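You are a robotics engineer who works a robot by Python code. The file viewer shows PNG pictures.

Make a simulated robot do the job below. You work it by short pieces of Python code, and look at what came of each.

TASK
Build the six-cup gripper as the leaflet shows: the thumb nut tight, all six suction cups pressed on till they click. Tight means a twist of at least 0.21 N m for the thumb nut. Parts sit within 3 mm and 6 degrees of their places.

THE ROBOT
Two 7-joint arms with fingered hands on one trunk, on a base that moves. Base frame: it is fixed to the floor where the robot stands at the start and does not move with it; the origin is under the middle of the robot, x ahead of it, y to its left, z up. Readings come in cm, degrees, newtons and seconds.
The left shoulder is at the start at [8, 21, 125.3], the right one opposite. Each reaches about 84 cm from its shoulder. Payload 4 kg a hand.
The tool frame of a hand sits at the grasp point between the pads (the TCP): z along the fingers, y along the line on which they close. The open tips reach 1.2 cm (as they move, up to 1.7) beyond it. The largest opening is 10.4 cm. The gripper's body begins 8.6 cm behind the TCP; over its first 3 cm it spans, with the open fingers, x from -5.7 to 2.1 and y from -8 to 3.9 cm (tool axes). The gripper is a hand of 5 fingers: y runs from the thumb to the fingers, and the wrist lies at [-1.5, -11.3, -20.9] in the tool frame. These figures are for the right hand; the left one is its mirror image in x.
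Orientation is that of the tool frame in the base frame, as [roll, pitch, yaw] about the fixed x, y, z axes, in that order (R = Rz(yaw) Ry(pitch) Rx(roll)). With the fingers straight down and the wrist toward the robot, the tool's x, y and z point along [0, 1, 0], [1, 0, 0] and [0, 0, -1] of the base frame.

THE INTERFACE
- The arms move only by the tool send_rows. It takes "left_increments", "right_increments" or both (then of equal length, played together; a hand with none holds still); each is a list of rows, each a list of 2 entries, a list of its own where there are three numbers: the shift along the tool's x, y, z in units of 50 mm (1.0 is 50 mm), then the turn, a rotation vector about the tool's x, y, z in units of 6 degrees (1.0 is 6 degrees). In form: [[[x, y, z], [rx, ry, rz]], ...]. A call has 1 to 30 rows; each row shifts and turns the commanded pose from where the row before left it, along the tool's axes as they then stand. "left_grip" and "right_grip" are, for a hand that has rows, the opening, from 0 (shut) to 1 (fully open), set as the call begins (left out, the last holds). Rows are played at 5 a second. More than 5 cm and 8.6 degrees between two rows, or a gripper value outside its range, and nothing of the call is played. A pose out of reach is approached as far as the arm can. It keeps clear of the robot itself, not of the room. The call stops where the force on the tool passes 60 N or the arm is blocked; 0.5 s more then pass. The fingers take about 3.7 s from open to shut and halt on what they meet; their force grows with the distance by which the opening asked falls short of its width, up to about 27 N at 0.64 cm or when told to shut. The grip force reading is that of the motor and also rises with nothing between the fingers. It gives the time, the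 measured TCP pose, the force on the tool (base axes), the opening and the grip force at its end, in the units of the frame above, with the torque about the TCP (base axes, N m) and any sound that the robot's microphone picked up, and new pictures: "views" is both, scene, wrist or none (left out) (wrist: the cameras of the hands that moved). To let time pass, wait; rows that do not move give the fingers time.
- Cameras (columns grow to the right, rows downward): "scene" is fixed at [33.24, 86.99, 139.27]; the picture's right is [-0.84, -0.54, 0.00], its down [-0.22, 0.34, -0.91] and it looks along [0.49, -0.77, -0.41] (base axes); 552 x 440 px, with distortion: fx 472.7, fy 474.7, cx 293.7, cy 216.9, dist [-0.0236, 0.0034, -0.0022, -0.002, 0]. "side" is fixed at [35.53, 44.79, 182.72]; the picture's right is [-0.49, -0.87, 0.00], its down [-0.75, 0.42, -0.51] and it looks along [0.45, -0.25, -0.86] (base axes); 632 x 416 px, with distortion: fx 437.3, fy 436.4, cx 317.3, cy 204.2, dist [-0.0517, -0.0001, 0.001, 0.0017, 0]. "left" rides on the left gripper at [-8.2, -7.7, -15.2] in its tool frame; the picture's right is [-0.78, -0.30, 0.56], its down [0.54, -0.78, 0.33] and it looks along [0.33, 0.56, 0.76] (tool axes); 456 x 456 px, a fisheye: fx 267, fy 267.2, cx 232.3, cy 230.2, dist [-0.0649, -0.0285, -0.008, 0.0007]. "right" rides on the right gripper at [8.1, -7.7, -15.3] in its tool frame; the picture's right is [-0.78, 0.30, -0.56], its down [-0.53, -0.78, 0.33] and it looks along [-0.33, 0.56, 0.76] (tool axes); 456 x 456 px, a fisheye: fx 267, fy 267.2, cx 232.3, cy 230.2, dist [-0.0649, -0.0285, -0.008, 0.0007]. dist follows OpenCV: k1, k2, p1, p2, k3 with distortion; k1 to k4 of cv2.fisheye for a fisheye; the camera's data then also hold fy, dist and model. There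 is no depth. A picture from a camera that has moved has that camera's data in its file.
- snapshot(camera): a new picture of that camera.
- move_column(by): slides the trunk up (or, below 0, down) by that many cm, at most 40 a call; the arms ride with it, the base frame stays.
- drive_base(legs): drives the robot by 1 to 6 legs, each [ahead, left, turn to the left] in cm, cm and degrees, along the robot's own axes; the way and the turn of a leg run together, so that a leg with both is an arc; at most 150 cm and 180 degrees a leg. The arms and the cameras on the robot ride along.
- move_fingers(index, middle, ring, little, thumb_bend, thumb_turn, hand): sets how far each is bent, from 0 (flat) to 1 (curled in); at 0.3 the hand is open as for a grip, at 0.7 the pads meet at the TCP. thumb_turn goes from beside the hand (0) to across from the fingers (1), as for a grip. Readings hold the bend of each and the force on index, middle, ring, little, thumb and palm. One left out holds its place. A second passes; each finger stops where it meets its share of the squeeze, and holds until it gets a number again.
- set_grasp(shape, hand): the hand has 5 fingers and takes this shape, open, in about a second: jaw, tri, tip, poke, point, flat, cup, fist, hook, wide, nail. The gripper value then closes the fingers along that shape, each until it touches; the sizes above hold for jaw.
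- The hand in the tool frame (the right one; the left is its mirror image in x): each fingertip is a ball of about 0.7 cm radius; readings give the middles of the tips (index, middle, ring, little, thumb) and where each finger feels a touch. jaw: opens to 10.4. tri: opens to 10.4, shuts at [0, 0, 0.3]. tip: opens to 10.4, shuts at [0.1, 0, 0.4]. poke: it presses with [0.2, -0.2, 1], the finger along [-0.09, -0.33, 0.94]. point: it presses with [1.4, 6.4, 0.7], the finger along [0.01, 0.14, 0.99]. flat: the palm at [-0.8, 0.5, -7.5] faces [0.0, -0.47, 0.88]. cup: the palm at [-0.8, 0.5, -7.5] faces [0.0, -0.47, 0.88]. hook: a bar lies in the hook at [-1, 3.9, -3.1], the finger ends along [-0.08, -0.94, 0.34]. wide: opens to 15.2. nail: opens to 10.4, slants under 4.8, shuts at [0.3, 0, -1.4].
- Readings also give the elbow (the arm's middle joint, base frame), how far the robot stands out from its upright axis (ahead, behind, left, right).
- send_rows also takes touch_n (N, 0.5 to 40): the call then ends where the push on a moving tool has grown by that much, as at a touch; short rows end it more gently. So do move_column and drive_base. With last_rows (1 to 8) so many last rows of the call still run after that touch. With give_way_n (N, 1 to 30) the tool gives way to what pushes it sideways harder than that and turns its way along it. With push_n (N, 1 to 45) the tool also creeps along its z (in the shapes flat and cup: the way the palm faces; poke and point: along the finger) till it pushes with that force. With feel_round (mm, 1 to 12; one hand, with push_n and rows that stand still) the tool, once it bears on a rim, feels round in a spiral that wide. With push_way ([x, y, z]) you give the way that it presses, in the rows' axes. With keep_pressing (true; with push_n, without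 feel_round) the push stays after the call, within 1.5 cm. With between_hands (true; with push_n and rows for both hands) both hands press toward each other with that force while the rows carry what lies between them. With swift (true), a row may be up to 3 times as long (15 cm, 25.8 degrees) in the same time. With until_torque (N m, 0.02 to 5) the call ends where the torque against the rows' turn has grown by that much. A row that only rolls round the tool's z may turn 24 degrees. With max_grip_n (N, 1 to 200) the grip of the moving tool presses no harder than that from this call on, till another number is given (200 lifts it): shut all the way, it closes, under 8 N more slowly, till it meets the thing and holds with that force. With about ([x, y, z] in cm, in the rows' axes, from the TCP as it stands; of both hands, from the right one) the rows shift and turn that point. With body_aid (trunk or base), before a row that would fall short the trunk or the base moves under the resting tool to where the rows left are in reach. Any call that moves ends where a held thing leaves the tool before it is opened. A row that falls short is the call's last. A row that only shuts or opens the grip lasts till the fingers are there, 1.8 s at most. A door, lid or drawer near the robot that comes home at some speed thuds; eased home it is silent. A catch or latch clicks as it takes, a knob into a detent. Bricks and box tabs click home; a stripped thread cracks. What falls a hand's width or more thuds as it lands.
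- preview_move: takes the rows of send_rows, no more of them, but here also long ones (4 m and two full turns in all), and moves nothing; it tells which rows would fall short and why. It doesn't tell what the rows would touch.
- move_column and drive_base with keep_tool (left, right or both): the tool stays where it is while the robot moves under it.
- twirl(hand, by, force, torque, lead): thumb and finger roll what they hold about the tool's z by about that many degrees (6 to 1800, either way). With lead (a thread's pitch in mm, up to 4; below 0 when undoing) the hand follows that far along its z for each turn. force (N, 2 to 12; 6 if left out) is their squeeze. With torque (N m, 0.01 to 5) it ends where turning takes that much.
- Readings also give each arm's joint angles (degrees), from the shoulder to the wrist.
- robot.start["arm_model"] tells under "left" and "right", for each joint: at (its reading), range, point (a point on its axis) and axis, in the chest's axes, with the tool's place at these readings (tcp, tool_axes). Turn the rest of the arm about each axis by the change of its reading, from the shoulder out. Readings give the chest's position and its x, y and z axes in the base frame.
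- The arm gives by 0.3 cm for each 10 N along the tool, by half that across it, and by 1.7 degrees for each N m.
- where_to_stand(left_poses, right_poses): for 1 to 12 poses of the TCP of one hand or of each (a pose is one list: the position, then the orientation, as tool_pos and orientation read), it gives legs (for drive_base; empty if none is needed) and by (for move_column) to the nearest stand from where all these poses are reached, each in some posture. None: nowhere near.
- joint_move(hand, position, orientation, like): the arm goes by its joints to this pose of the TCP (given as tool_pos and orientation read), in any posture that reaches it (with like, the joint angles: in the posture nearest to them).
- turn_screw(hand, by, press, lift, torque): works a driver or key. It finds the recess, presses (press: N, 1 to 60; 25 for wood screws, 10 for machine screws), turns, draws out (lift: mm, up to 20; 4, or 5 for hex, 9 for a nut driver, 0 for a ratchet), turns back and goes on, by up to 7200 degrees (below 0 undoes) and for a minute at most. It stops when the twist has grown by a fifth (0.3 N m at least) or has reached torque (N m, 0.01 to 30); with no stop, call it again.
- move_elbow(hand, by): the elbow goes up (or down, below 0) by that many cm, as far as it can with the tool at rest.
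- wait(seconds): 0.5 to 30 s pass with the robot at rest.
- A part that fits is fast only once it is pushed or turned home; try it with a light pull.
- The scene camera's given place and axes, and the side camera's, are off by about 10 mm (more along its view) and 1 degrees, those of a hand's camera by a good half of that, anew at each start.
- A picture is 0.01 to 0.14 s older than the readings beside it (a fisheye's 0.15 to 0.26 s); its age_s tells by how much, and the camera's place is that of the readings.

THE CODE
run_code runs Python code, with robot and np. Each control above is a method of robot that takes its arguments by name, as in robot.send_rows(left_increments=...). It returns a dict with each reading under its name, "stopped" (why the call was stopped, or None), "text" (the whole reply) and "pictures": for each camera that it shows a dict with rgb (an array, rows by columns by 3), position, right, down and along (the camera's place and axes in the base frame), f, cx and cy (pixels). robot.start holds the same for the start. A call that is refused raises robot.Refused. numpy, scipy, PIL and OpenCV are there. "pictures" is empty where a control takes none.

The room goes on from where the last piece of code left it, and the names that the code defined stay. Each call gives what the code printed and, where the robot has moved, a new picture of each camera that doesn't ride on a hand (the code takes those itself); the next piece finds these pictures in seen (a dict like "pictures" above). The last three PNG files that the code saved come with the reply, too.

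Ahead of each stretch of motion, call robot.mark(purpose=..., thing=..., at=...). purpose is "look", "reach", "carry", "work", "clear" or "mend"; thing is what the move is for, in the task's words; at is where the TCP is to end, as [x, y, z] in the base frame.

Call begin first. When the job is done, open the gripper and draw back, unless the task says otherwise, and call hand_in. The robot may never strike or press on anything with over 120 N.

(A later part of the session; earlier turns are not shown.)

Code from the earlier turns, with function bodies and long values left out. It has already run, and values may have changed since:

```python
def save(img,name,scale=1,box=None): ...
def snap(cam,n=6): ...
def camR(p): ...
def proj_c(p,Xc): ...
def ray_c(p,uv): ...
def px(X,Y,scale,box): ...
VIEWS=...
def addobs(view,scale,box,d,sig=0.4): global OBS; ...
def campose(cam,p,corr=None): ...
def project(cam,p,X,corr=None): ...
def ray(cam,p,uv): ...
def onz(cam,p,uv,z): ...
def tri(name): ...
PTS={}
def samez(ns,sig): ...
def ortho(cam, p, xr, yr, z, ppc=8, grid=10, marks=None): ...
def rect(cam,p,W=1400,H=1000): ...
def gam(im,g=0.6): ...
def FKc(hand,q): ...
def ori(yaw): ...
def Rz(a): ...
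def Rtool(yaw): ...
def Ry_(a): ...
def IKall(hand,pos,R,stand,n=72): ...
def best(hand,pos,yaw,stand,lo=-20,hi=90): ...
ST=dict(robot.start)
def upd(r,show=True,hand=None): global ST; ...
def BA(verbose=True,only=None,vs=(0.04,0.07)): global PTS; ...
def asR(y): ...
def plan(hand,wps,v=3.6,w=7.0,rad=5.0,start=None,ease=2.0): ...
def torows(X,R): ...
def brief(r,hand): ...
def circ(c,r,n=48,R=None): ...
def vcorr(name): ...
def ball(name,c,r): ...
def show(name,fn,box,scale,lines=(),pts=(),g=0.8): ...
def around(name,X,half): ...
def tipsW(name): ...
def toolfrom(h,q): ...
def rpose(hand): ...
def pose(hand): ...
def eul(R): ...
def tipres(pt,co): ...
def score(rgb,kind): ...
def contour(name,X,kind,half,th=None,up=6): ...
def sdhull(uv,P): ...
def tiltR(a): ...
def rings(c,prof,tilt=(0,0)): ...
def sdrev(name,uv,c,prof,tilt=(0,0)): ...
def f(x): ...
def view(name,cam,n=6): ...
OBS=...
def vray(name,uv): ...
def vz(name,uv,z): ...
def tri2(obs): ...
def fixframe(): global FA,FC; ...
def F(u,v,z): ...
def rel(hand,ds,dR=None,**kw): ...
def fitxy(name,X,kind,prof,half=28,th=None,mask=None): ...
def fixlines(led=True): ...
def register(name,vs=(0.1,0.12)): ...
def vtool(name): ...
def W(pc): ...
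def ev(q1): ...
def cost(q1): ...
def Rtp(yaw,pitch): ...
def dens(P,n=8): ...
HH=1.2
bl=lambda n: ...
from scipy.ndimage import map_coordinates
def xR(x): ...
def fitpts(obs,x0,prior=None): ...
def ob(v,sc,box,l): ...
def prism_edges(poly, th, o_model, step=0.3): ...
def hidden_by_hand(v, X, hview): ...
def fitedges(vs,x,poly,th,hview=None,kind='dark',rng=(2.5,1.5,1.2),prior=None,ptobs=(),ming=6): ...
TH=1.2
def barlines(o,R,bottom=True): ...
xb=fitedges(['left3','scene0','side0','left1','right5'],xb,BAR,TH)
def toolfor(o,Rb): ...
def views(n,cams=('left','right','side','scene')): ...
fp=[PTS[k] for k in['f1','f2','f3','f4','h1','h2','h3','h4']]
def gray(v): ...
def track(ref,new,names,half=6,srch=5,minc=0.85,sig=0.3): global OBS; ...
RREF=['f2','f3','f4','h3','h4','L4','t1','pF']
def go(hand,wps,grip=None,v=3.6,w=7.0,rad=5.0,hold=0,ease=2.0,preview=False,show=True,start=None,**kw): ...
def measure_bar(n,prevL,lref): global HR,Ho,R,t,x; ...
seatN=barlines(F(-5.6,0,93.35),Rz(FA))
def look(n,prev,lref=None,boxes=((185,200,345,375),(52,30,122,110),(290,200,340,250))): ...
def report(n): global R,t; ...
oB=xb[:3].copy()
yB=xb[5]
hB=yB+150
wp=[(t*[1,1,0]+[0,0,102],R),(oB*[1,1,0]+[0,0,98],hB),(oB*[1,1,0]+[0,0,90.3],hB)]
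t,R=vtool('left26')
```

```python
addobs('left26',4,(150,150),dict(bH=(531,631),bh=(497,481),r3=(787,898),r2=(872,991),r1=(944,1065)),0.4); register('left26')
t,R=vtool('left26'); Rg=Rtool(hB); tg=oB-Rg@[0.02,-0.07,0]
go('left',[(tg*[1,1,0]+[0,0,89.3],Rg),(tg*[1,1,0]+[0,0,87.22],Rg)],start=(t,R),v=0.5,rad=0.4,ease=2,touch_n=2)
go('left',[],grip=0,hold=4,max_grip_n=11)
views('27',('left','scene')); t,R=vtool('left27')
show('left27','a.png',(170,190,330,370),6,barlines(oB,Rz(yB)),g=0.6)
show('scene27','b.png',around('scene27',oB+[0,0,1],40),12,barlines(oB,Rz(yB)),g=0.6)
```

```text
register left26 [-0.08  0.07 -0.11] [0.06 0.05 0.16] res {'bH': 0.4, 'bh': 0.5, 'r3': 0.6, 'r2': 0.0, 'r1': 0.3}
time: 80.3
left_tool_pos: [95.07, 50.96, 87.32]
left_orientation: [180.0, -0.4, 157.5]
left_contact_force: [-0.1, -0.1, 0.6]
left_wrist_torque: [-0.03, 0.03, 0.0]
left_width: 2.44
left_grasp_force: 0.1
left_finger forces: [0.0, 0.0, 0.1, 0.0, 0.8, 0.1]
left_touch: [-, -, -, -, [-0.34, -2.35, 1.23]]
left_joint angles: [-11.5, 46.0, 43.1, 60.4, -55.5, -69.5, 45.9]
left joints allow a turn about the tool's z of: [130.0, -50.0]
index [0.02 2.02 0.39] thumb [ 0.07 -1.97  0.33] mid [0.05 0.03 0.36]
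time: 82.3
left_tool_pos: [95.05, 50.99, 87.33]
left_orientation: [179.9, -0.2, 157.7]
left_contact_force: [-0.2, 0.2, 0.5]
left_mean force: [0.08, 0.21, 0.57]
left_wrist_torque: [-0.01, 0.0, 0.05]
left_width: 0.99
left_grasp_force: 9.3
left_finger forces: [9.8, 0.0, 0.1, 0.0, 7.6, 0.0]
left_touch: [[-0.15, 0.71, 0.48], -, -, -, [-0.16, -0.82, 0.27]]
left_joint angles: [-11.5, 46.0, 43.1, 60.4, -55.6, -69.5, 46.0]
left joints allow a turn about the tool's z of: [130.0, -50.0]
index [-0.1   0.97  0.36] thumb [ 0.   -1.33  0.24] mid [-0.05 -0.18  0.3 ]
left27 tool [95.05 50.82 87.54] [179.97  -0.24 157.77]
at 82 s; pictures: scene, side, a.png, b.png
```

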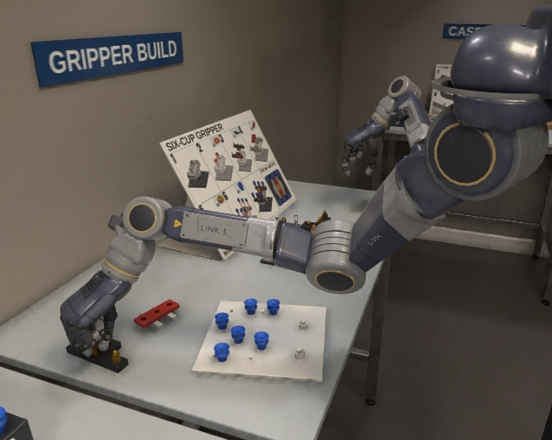

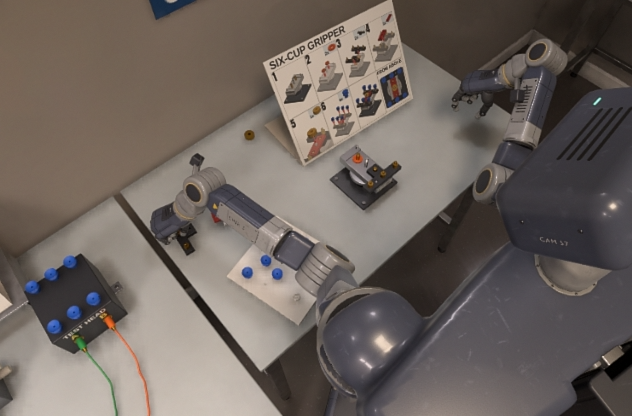

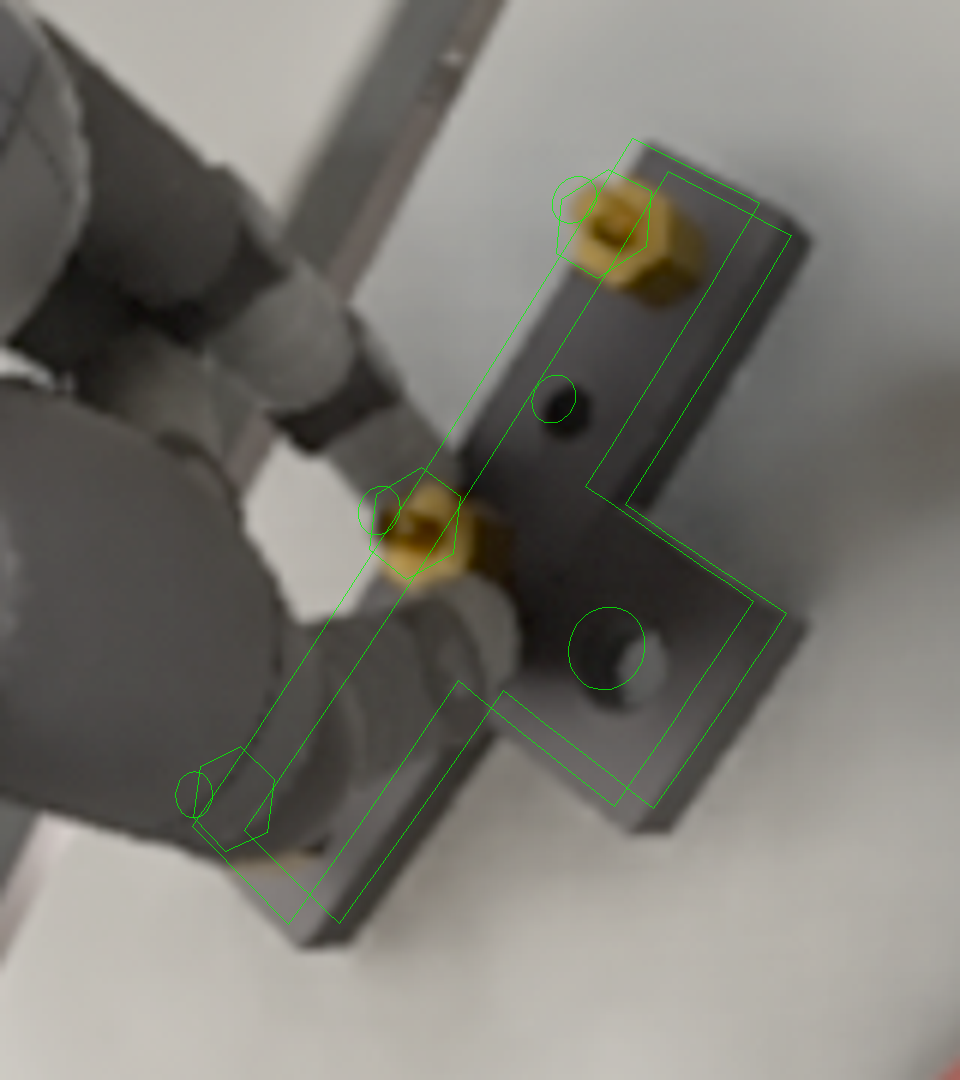

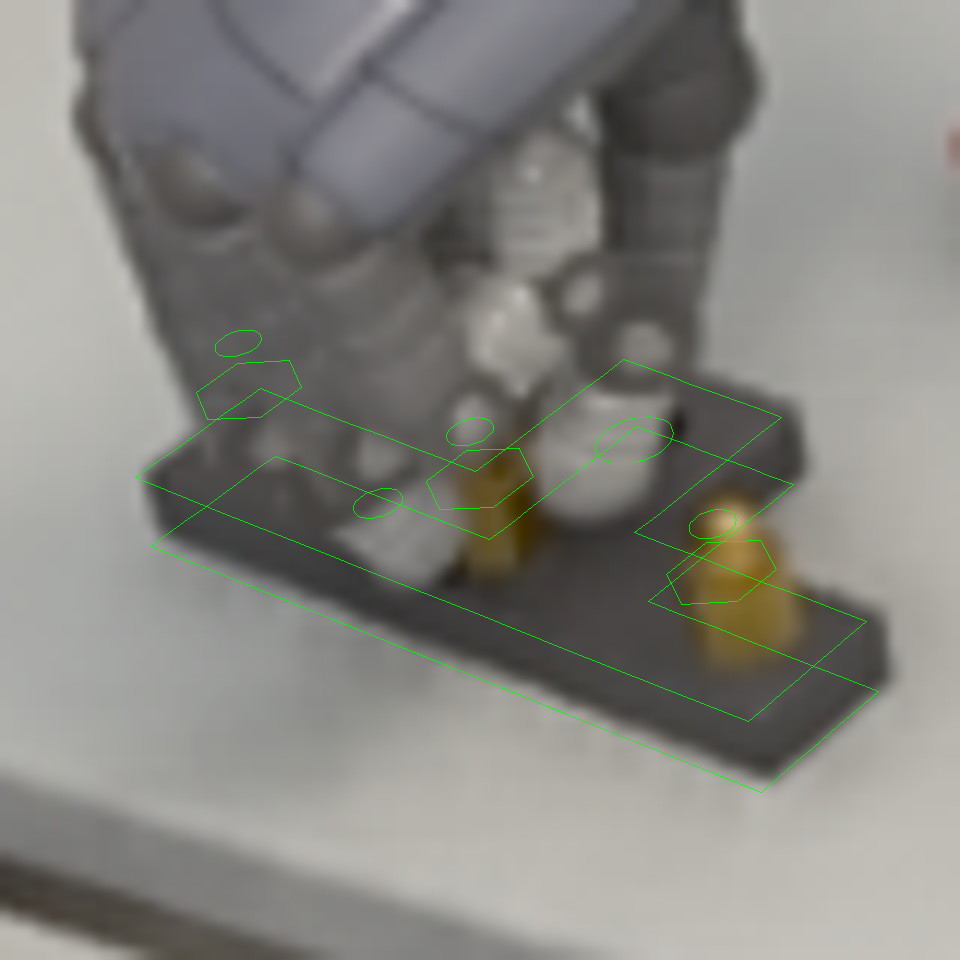

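```python
robot.mark(purpose='carry',thing='second black cup bar',at=F(5.6,0,94.8).round(1).tolist())
Ho=np.array([0,-0.1,1.42]); HR=Rtool(hB).T@Rz(yB)
tg,Rg=toolfor(F(5.6,0,96.2),Rz(FA+180)); t=t+[0,0.1,-0.15]
wp=[(t+[0,0,9],R),([91,27,101],Rtool(25)),(tg*[1,1,0]+[0,0,101],Rg),(tg,Rg)]
go('left',wp,preview=True,v=2.8,w=6,rad=5,ease=4,start=(t,R))
go('left',wp,v=2.8,w=6,rad=5,ease=4,start=(t,R))
views('28'); track('right13','right28',RREF); register('right28'); t,R=vtool('left28'); o=t+R@Ho
show('left28','a.png',(195,200,395,400),5.5,[],fp,g=0.5); show('right28','b.png',(105,15,195,105),11,g=0.5); show('scene28','c.png',(250,190,310,250),17,g=0.5)
```

```text
26 rows; every row is in reach
time: 88.5
left_tool_pos: [92.47, 2.9, 97.67]
left_orientation: [179.8, 0.1, 72.4]
left_contact_force: [-0.6, 0.4, -0.6]
left_wrist_torque: [-0.01, 0.01, -0.01]
left_width: 0.93
left_grasp_force: 10.6
left_finger forces: [9.2, 0.0, 0.0, 0.0, 8.8, 0.0]
left_touch: [[-0.11, 0.6, 0.35], -, -, -, [-0.15, -0.86, 0.26]]
left_joint angles: [-49.3, 50.0, 29.3, 70.4, -25.1, -77.1, 1.5]
left joints allow a turn about the tool's z of: [100.0, -80.0]
index [-0.12  1.14  0.38] thumb [ 0.   -1.33  0.24] mid [-0.06 -0.1   0.31]
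left28 tool [92.38  2.84 97.69] [179.81   0.16  72.56]
right28 tool [ 85.68 -28.19  97.88] [179.87   0.04 124.99]
register right28 [ 0.01 -0.04 -0.01] [-0.02  0.03 -0.01] res {'f2': 0.4, 'f3': 0.3, 'f4': 0.2, 'h4': 0.3, 't1': 0.1}
at 89 s; pictures: scene, side, a.png, b.png, c.png
```

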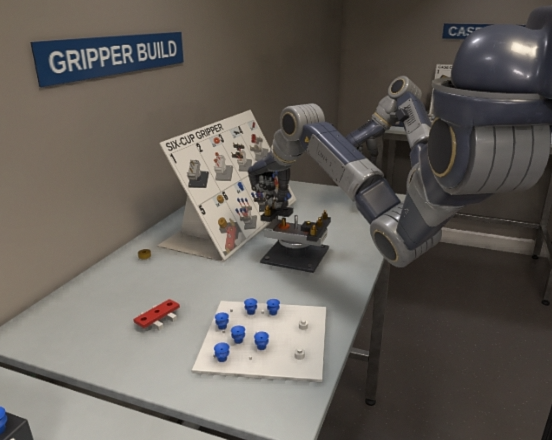

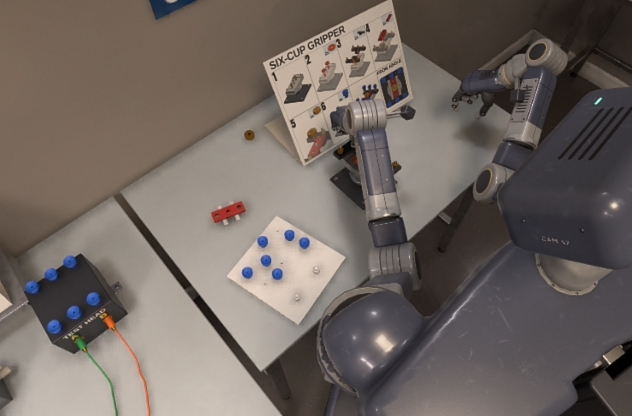

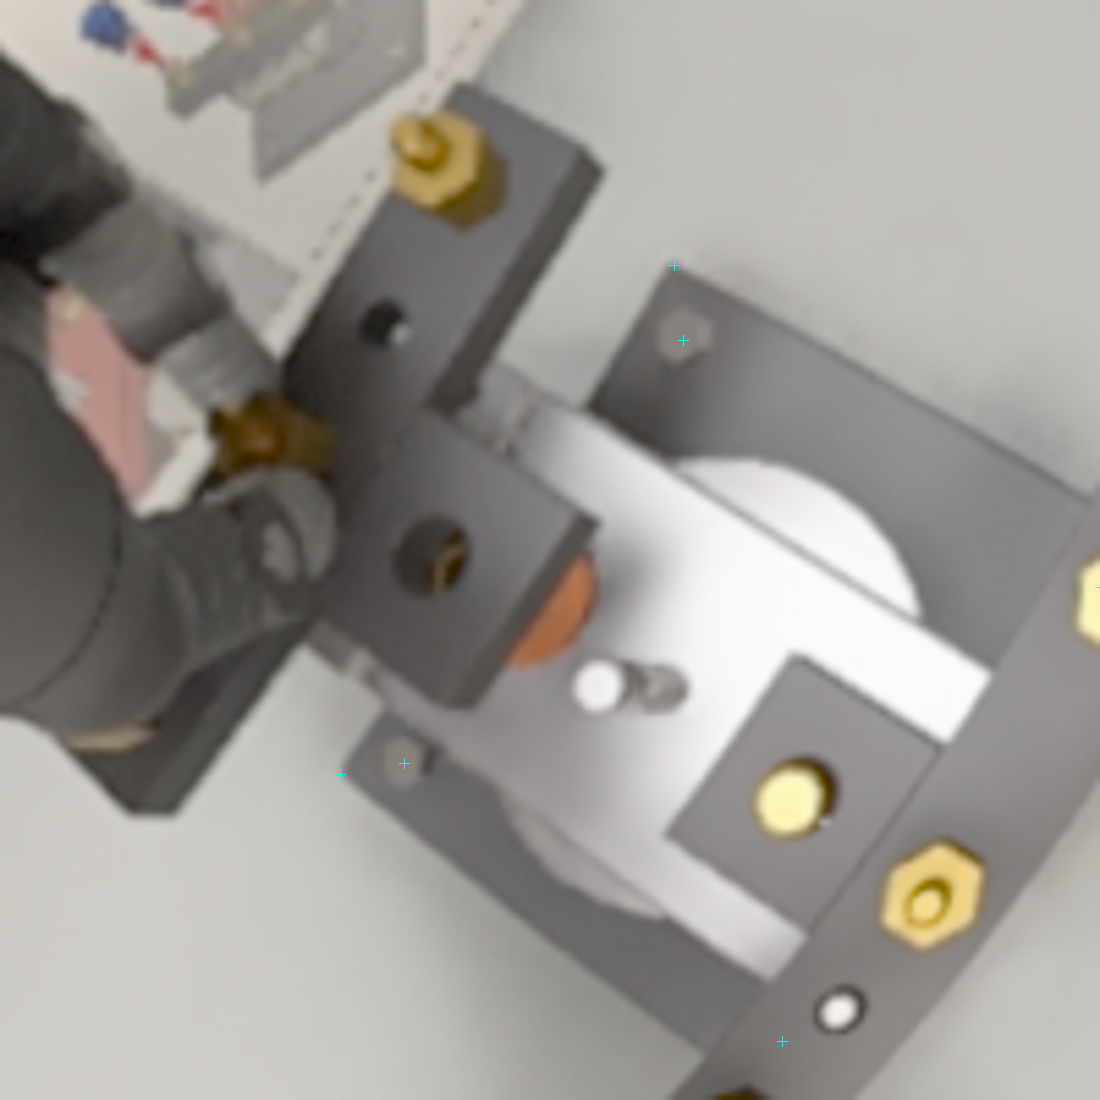

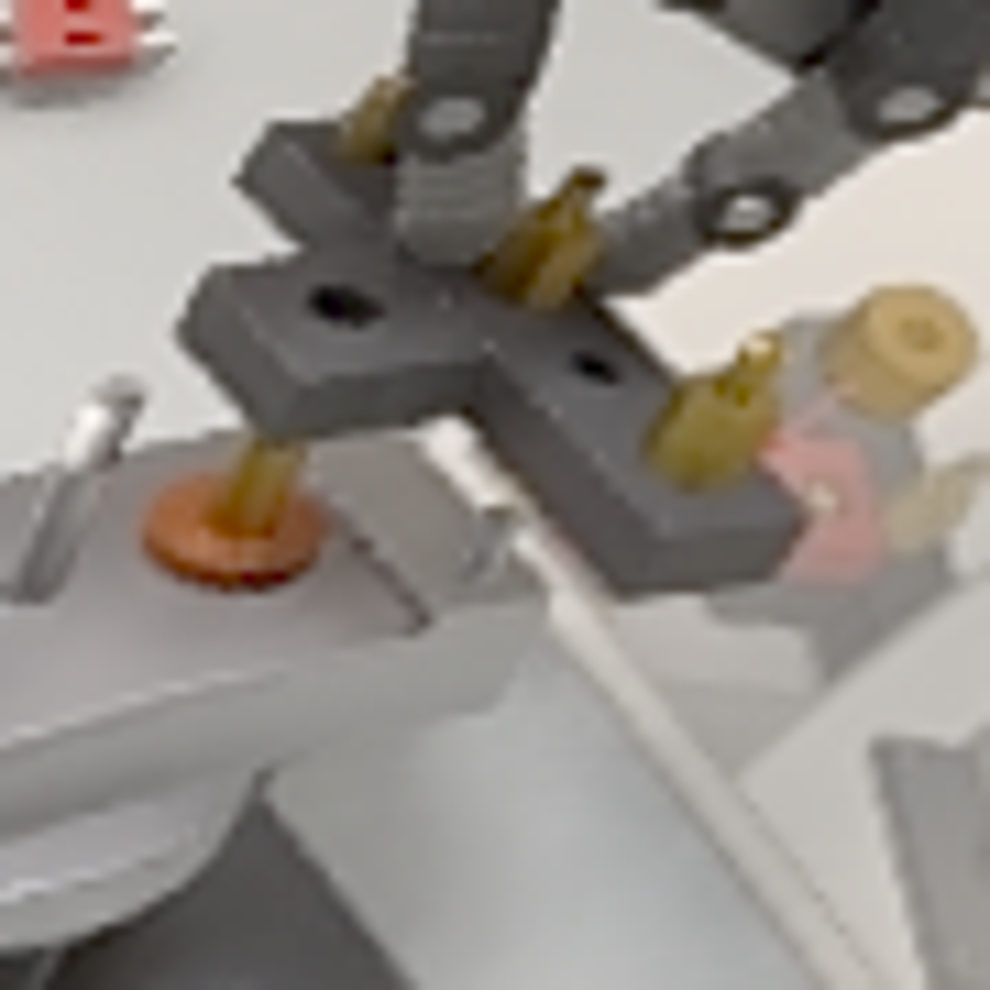

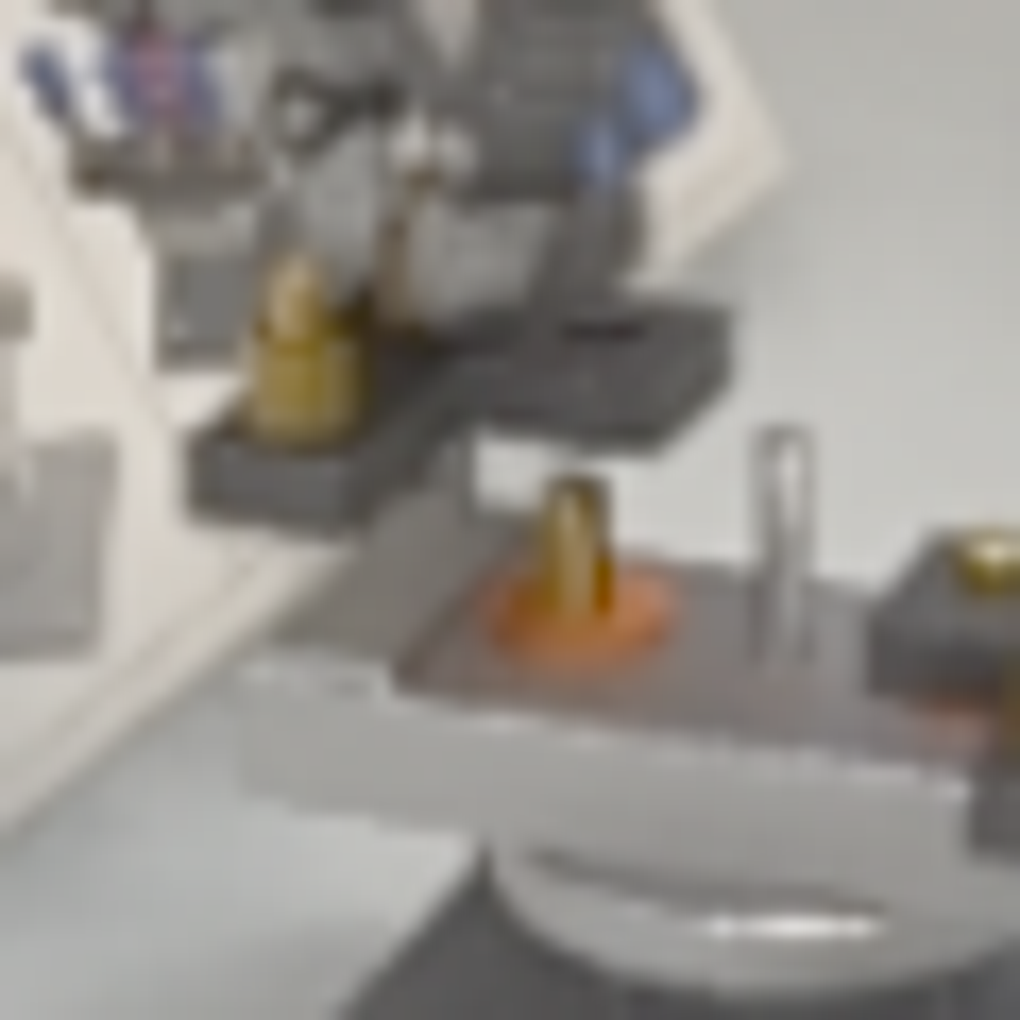

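```python
addobs('left28',5.5,(195,200),dict(f4=(674,262),f1=(339,773),h4=(684,336),h1=(403,763),stud=(598,686),pN=(789,800),pinN=(839,1011)),0.3)
addobs('right28',11,(105,15),dict(stud=(122,390)),0.4)
for v in ['left27','right21','right22','right23','right24','right25','left23','left24']:
    VIEWS.pop(v,None); OBS=[o for o in OBS if o[0]!=v]
BA(False,vs=(0.09,0.14)); fixframe(); print({k:PTS[k] for k in['pF','pN','stud','pinN']}); register('left28',(0.1,0.2))
obs=ob('left28',5.5,(195,200),[((-1.1,5.7,0),(463,83)),((1.1,5.7,0),(581,143)),((1.1,5.7,-TH),(606,170)),((1.1,-5.7,0),(135,815)),((1.1,-5.7,-TH),(175,814)),((3.9,1.5,-TH),(600,521)),((3.9,-1.5,0),(440,707)),((2.6,0,0),(432,556)),((2.6,0,0),(432,556)),((0,2.2,0),(385,324)),((0,2.2,0),(385,324)),((0,4.4,HH),(436,158))])+\
 ob('right28',11,(105,15),[((1.1,-5.7,-TH),(232,178)),((1.1,-5.7,0),(277,121)),((3.9,-1.5,0),(210,266)),((3.9,-1.5,-TH),(172,330)),((3.9,1.5,0),(303,380)),((1.1,5.7,0),(655,533)),((1.1,5.7,-TH),(612,600)),((-1.1,5.7,0),(812,517)),((2.6,0,0),(345,305)),((0,2.2,0),(594,368))])+\
 ob('scene28',17,(250,190),[((3.9,1.5,0),(735,307)),((3.9,1.5,-TH),(733,378)),((3.9,-1.5,-TH),(662,455)),((-1.1,-5.7,0),(183,438)),((-1.1,-5.7,-TH),(188,520))])
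x=fitpts(obs,np.r_[F(5.6,0,96.2),0,0,FA+180]); report('28')
```

```text
[86.99  1.8   0.  ] 12.71292152205095
{'pF': array([89.92,  2.46, 94.03]), 'pN': array([84.06,  1.14, 94.04]), 'stud': array([86.99,  1.8 , 95.08]), 'pinN': array([81.03,  2.68, 93.34])}
register left28 [-0.07 -0.04 -0.1 ] [-0.03 -0.13  0.03] res {'f4': 0.3, 'f1': 0.0, 'h4': 0.2, 'h1': 0.1, 'stud': 0.5, 'pN': 0.2, 'pinN': 0.2}
pts fit [ 92.18   2.67  96.18  -1.7   -0.21 192.62] res [0.3 0.3 1.1 1.1 0.2 0.7 0.9 0.3 0.3 0.1 0.1 0.2 0.4 0.5 0.1 0.4 0.8 1.  0.6 0.6 0.2 0.2 0.2 0.6 0.5 0.5 0.3]
tool [ 5.43 -0.17 97.61] [179.77   0.04  72.6 ] in hand [-0.2  -0.09  1.43]
origin [ 5.26 -0.29 96.18] rpy -1.6987720589082163 -0.2110111888214002 179.90681491539823 grip [ 5.26 -0.32 97.18] hole [ 2.65 -0.25 94.99] [ 2.66 -0.29 96.19] pinhole [ 5.25 -2.46 94.92]
at 89 s; pictures: none, as the robot has not moved
```

```python
Ho=R.T@(x[:3]-t); HR=R.T@xR(x)
tg,Rg=toolfor(F(5.6,0,95.4),Rz(FA+180))
go('left',[(tg,Rg)],start=(t,R),v=0.4,w=2,ease=1,touch_n=3)
def track2d(ref,new,obs,xr,xn,half=5,srch=6,minc=0.8):
    A,B=gray(ref),gray(new); g=np.arange(-half,half+.01,.5); GX,GY=np.meshgrid(g,g); out=[]
    for v,m,uv in obs:
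        if v!=ref: continue
        U=uv+np.c_[GX.ravel(),GY.ravel()]; T=map_coordinates(A,[U[:,1],U[:,0]],order=1); T=(T-T.mean())/T.std()
        d=(project(*VIEWS[new],xn[:3]+xR(xn)@np.array(m),vcorr(new))-project(*VIEWS[ref],xr[:3]+xR(xr)@np.array(m),vcorr(ref)))[0]
        def ncc(d):
            S=map_coordinates(B,[U[:,1]+d[1],U[:,0]+d[0]],order=1); return (T*(S-S.mean())).mean()/(S.std()+1e-6)
        for st,k in [(1,srch),(.25,3),(.06,3)]: d=max((d+st*np.array([i,j]) for i in range(-k,k+1) for j in range(-k,k+1)),key=ncc)
        if ncc(d)>minc: out.append((new,m,uv+d))
    return out
obs28=obs; x28=x.copy(); LREF2=['f1','f4','h1','h4','stud','pN','pinN']
def remeasure(n):
    global x,t,R,Ho,HR
    views(n,('left','right','scene')); track('right13','right'+n,RREF); register('right'+n); track('left28','left'+n,LREF2); register('left'+n,(0.1,0.2))
    t,R=vtool('left'+n); xn=np.r_[t+R@Ho,eul(R@HR)]; xn[5]%=360
    o_=sum([track2d(c+'28',c+n,obs28,x28,xn,srch=12 if c=='left' else 4) for c in('left','right','scene')],[])
    x=fitpts(o_,xn); report(n); Ho=R.T@(x[:3]-t); HR=R.T@xR(x)
    show('left'+n,'a.png',(195,200,395,400),5,barlines(x[:3],xR(x))+fixlines(False),g=0.5); show('right'+n,'b.png',(105,15,195,105),10,barlines(x[:3],xR(x))+fixlines(False),g=0.5)
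remeasure('29')
```

```text
time: 89.7
left_tool_pos: [92.71, 3.29, 96.89]
left_orientation: [179.3, 1.3, 72.5]
left_contact_force: [-0.4, 0.6, -0.6]
left_wrist_torque: [-0.02, -0.02, -0.03]
left_width: 0.93
left_grasp_force: 11.7
left_finger forces: [9.3, 0.0, 0.1, 0.1, 8.8, 0.1]
left_touch: [[-0.16, 0.62, 0.38], -, -, -, [-0.13, -0.78, 0.32]]
left_joint angles: [-48.9, 48.6, 30.0, 71.1, -23.4, -75.6, 0.9]
left joints allow a turn about the tool's z of: [100.0, -90.0]
index [-0.12  1.14  0.38] thumb [ 0.   -1.33  0.24] mid [-0.06 -0.1   0.31]
left29 tool [92.7   3.4  96.79] [179.28   1.33  72.5 ]
right29 tool [ 85.68 -28.2   97.88] [179.87   0.04 124.99]
register right29 [ 0.01 -0.01 -0.02] [ 0.    0.03 -0.02] res {'f2': 0.2, 'f3': 0.2, 'f4': 0.2, 'h4': 0.3, 't1': 0.1}
register left29 [-0.13 -0.14  0.1 ] [-0.07 -0.22  0.04] res {'f4': 0.2, 'f1': 0.1, 'h1': 0.4, 'stud': 0.8, 'pN': 0.2, 'pinN': 0.0}
pts fit [ 92.39   3.11  95.61  -1.01   0.36 192.83] res [0.6 0.1 0.6 1.1 0.4 0.4 0.8 0.4 0.4 0.3 0.1 1.  0.2 0.8 0.5 0.5 0.8 0.7 0.4 0.2 0.7 0.5 3.  2.7 0.5]
tool [ 5.8   0.26 96.92] [179.23   1.12  72.59] in hand [-0.24 -0.14  1.32]
origin [ 5.56  0.09 95.61] rpy -1.0071746175729082 0.3620680539738174 180.12031777352965 grip [ 5.55  0.07 96.61] hole [ 2.96  0.11 94.39] [ 2.96  0.09 95.59] pinhole [ 5.57 -2.09 94.37]
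at 90 s; pictures: scene, side, a.png, b.png
```

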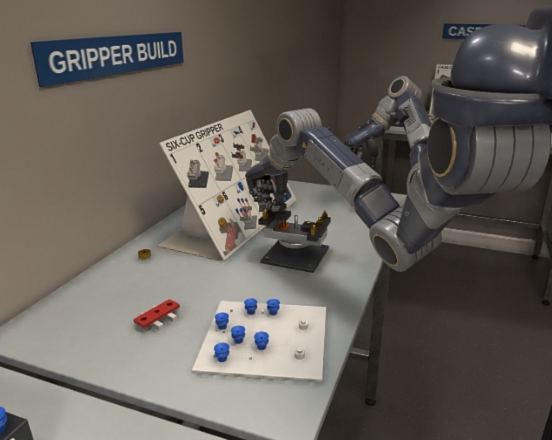

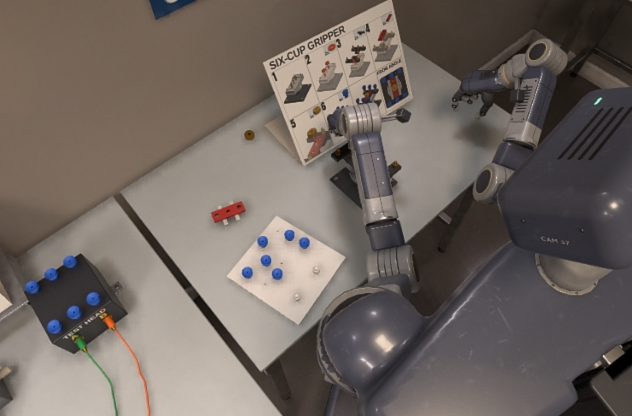

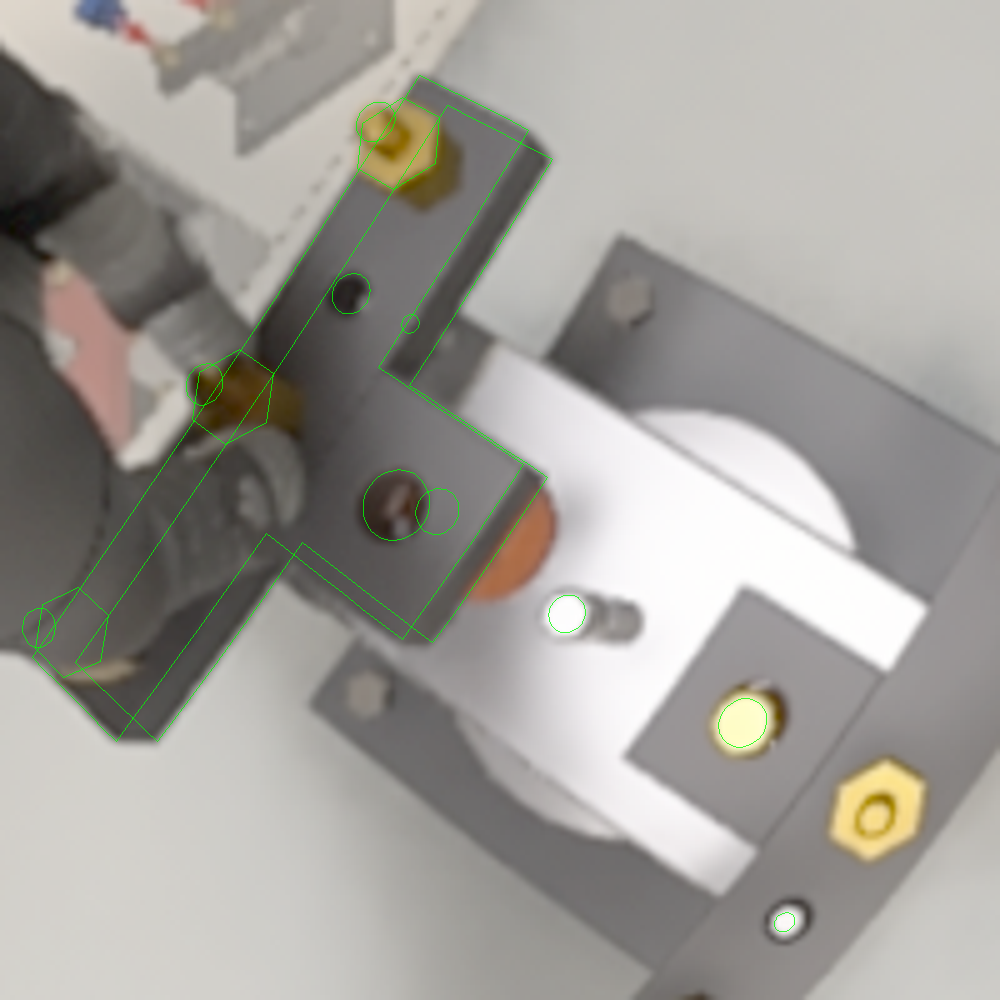

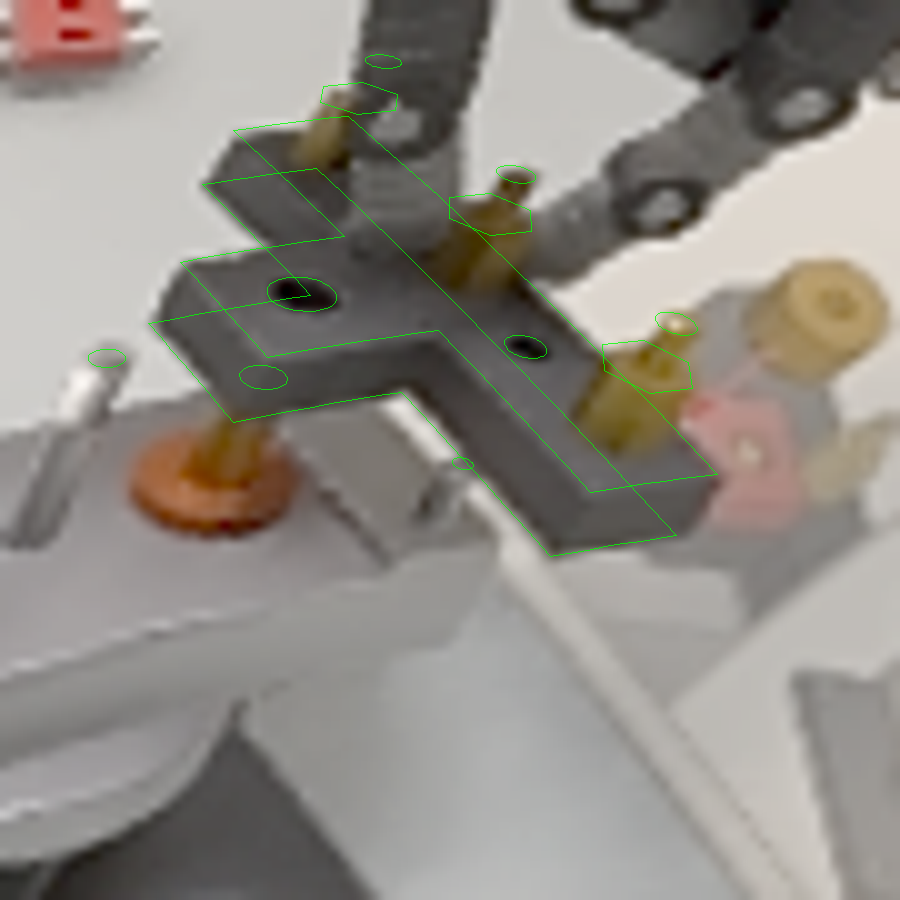

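```python
d=Rz(FA)@[0.04,-0.10,0]
rel('left',[d+[0,0,-0.12],d+[0,0,-1.0]],v=0.25,rad=0.05,ease=1,touch_n=3)
remeasure('30')
```

```text
time: 91.4
left_tool_pos: [92.68, 3.32, 95.85]
left_orientation: [179.4, 1.3, 72.5]
left_contact_force: [-1.1, -0.5, -1.3]
left_wrist_torque: [0.01, 0.0, -0.01]
left_width: 0.92
left_grasp_force: 10.8
left_finger forces: [8.8, 0.1, 0.0, 0.0, 10.6, 0.0]
left_touch: [[-0.11, 0.52, 0.4], -, -, -, [-0.24, -0.79, 0.42]]
left_joint angles: [-48.7, 47.8, 30.1, 70.2, -23.0, -74.1, 1.1]
left joints allow a turn about the tool's z of: [100.0, -80.0]
index [-0.12  1.14  0.38] thumb [-0.06 -1.37  0.25] mid [-0.09 -0.12  0.32]
left30 tool [92.73  3.34 95.79] [179.22   1.31  72.48]
right30 tool [ 85.67 -28.2   97.88] [179.87   0.05 125.  ]
register right30 [-0.05 -0.01  0.01] [ 0.02  0.06 -0.04] res {'f2': 0.4, 'f3': 0.3, 'f4': 0.4, 'h4': 0.2, 'pF': 5.8, 't1': 0.1}
register left30 [-0.1  -0.09 -0.01] [-0.19 -0.24  0.22] res {'f4': 0.3, 'f1': 0.1, 'h4': 0.5, 'h1': 0.4, 'stud': 0.8, 'pN': 0.2, 'pinN': 0.1}
pts fit [ 92.39   3.11  94.52   1.32  -1.13 193.64] res [0.2 0.5 0.8 1.9 0.1 1.3 0.6 0.8 0.8 0.3 0.6 0.7 0.2 0.3 1.1 0.4 0.5 0.1 0.9 0.6 0.9 0.4 0.4]
tool [ 5.85  0.28 95.82] [179.31   0.95  72.5 ] in hand [-0.29 -0.17  1.3 ]
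origin [ 5.56  0.09 94.52] rpy 1.3231676477545027 -1.1276156151867536 180.92733930981143 grip [ 5.58  0.11 95.52] hole [ 2.93  0.02 93.37] [ 2.96  0.05 94.57] pinhole [ 5.57 -2.14 93.37]
at 91 s; pictures: scene, side, a.png, b.png
```

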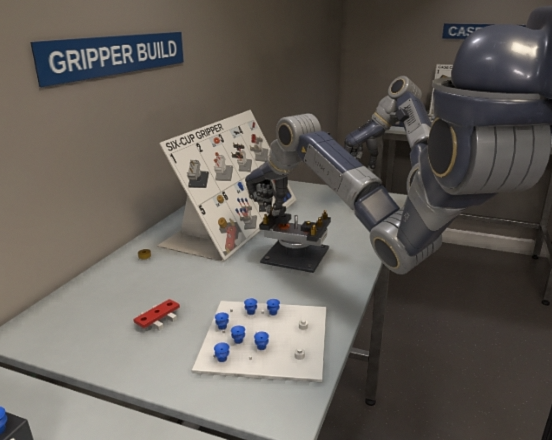

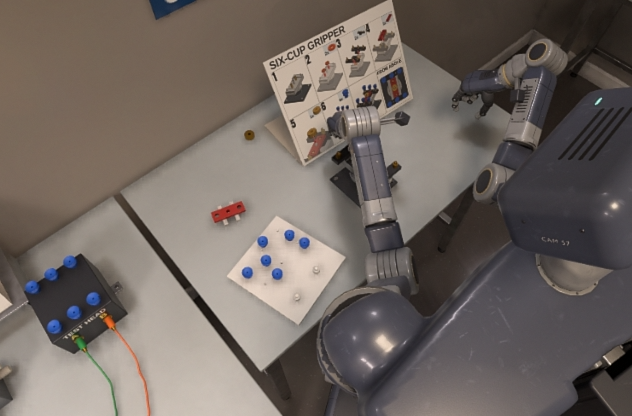

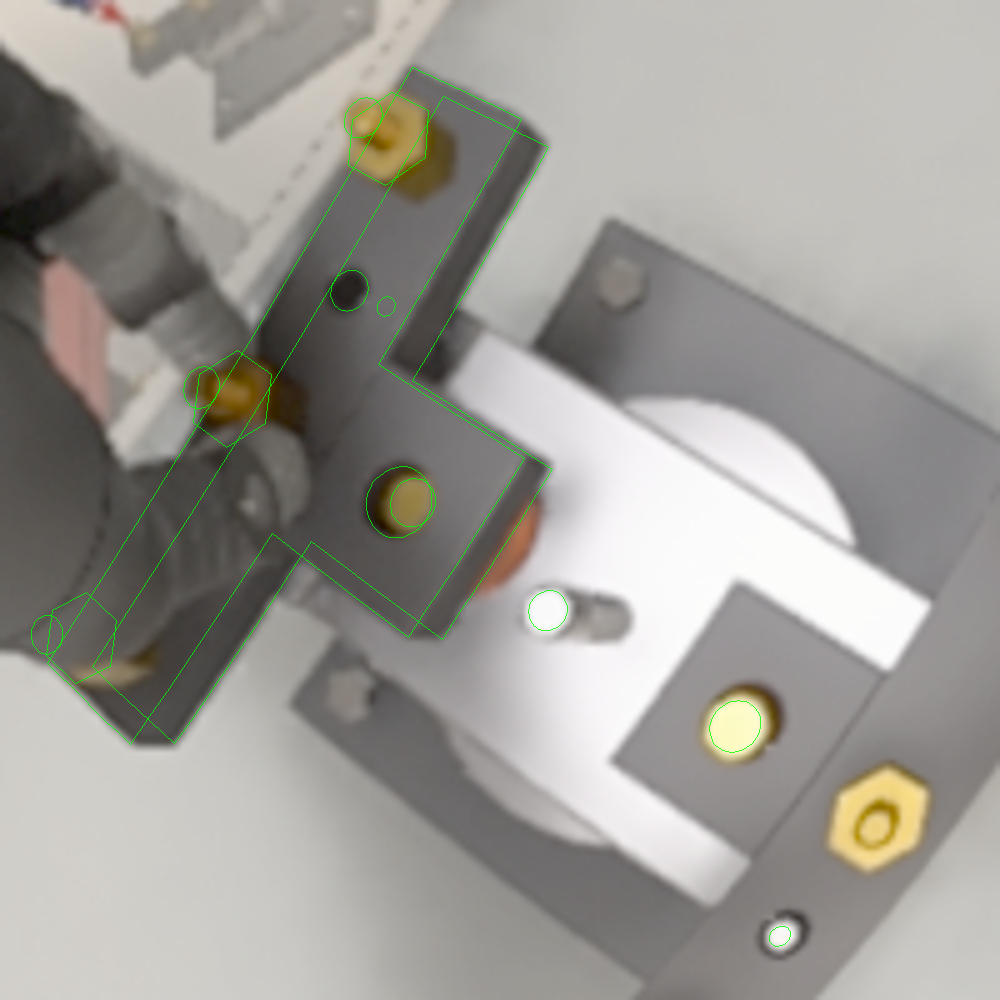

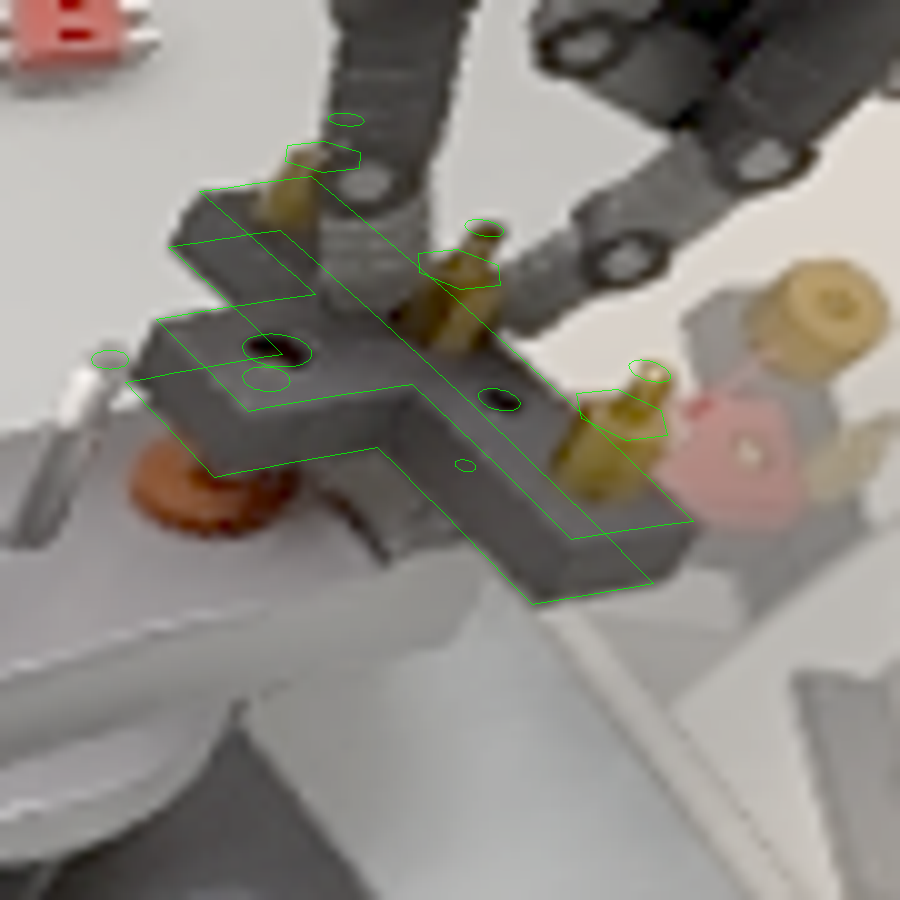

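```python
RREF=['f2','f3','f4','h3','h4','t1']
d=Rz(FA)@[0.0,-0.05,0]
rel('left',[d+[0,0,-0.1],d+[0,0,-1.33]],v=0.25,rad=0.05,ease=1,touch_n=3.5)
remeasure('31')
```

```text
time: 93.4
left_tool_pos: [92.7, 3.23, 94.92]
left_orientation: [179.2, 1.3, 72.3]
left_contact_force: [-0.9, -0.9, -0.6]
left_wrist_torque: [0.02, -0.02, -0.02]
left_width: 0.94
left_grasp_force: 11.1
left_finger forces: [9.4, 0.0, 0.1, 0.0, 10.3, 0.1]
left_touch: [[-0.08, 0.63, 0.39], -, -, -, [-0.17, -0.87, 0.29]]
left_joint angles: [-48.8, 46.8, 30.1, 69.5, -22.7, -72.6, 1.6]
left joints allow a turn about the tool's z of: [90.0, -80.0]
stopped in row 7 (left hand): the force on the tool changed by as much as was asked; the commanded pose now lies on the row's line, as far along as the tool got
index [-0.15  1.03  0.42] thumb [-0.06 -1.37  0.25] mid [-0.1  -0.17  0.33]
left31 tool [92.6   3.3  94.89] [179.23   1.34  72.52]
right31 tool [ 85.67 -28.2   97.87] [179.87   0.03 125.  ]
register right31 [ 0.01 -0.02 -0.02] [-0.01  0.02 -0.01] res {'f2': 0.3, 'f3': 0.2, 'f4': 0.3, 'h4': 0.4, 't1': 0.1}
register left31 [ 0.03 -0.13 -0.1 ] [-0.08 -0.18  0.08] res {'f4': 0.3, 'f1': 0.1, 'h1': 0.1, 'stud': 0.8, 'pN': 0.2, 'pinN': 0.1}
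pts fit [ 92.45   3.02  93.49   0.01   1.25 193.34] res [8.4 0.7 0.9 1.6 0.2 0.9 1.  2.6 2.6 0.6 0.4 1.2 1.8 0.5 1.1 0.2 1.4 0.4 0.4]
tool [ 5.82  0.15 94.81] [179.22   1.13  72.57] in hand [-0.22 -0.13  1.32]
origin [ 5.6  -0.01 93.49] rpy 0.0064255315048728865 1.252085342052234 180.62653892911277 grip [ 5.58 -0.01 94.49] hole [ 3.03 -0.04 92.24] [ 3.   -0.04 93.44] pinhole [ 5.65 -2.21 92.29]
at 93 s; pictures: scene, side, a.png, b.png
```

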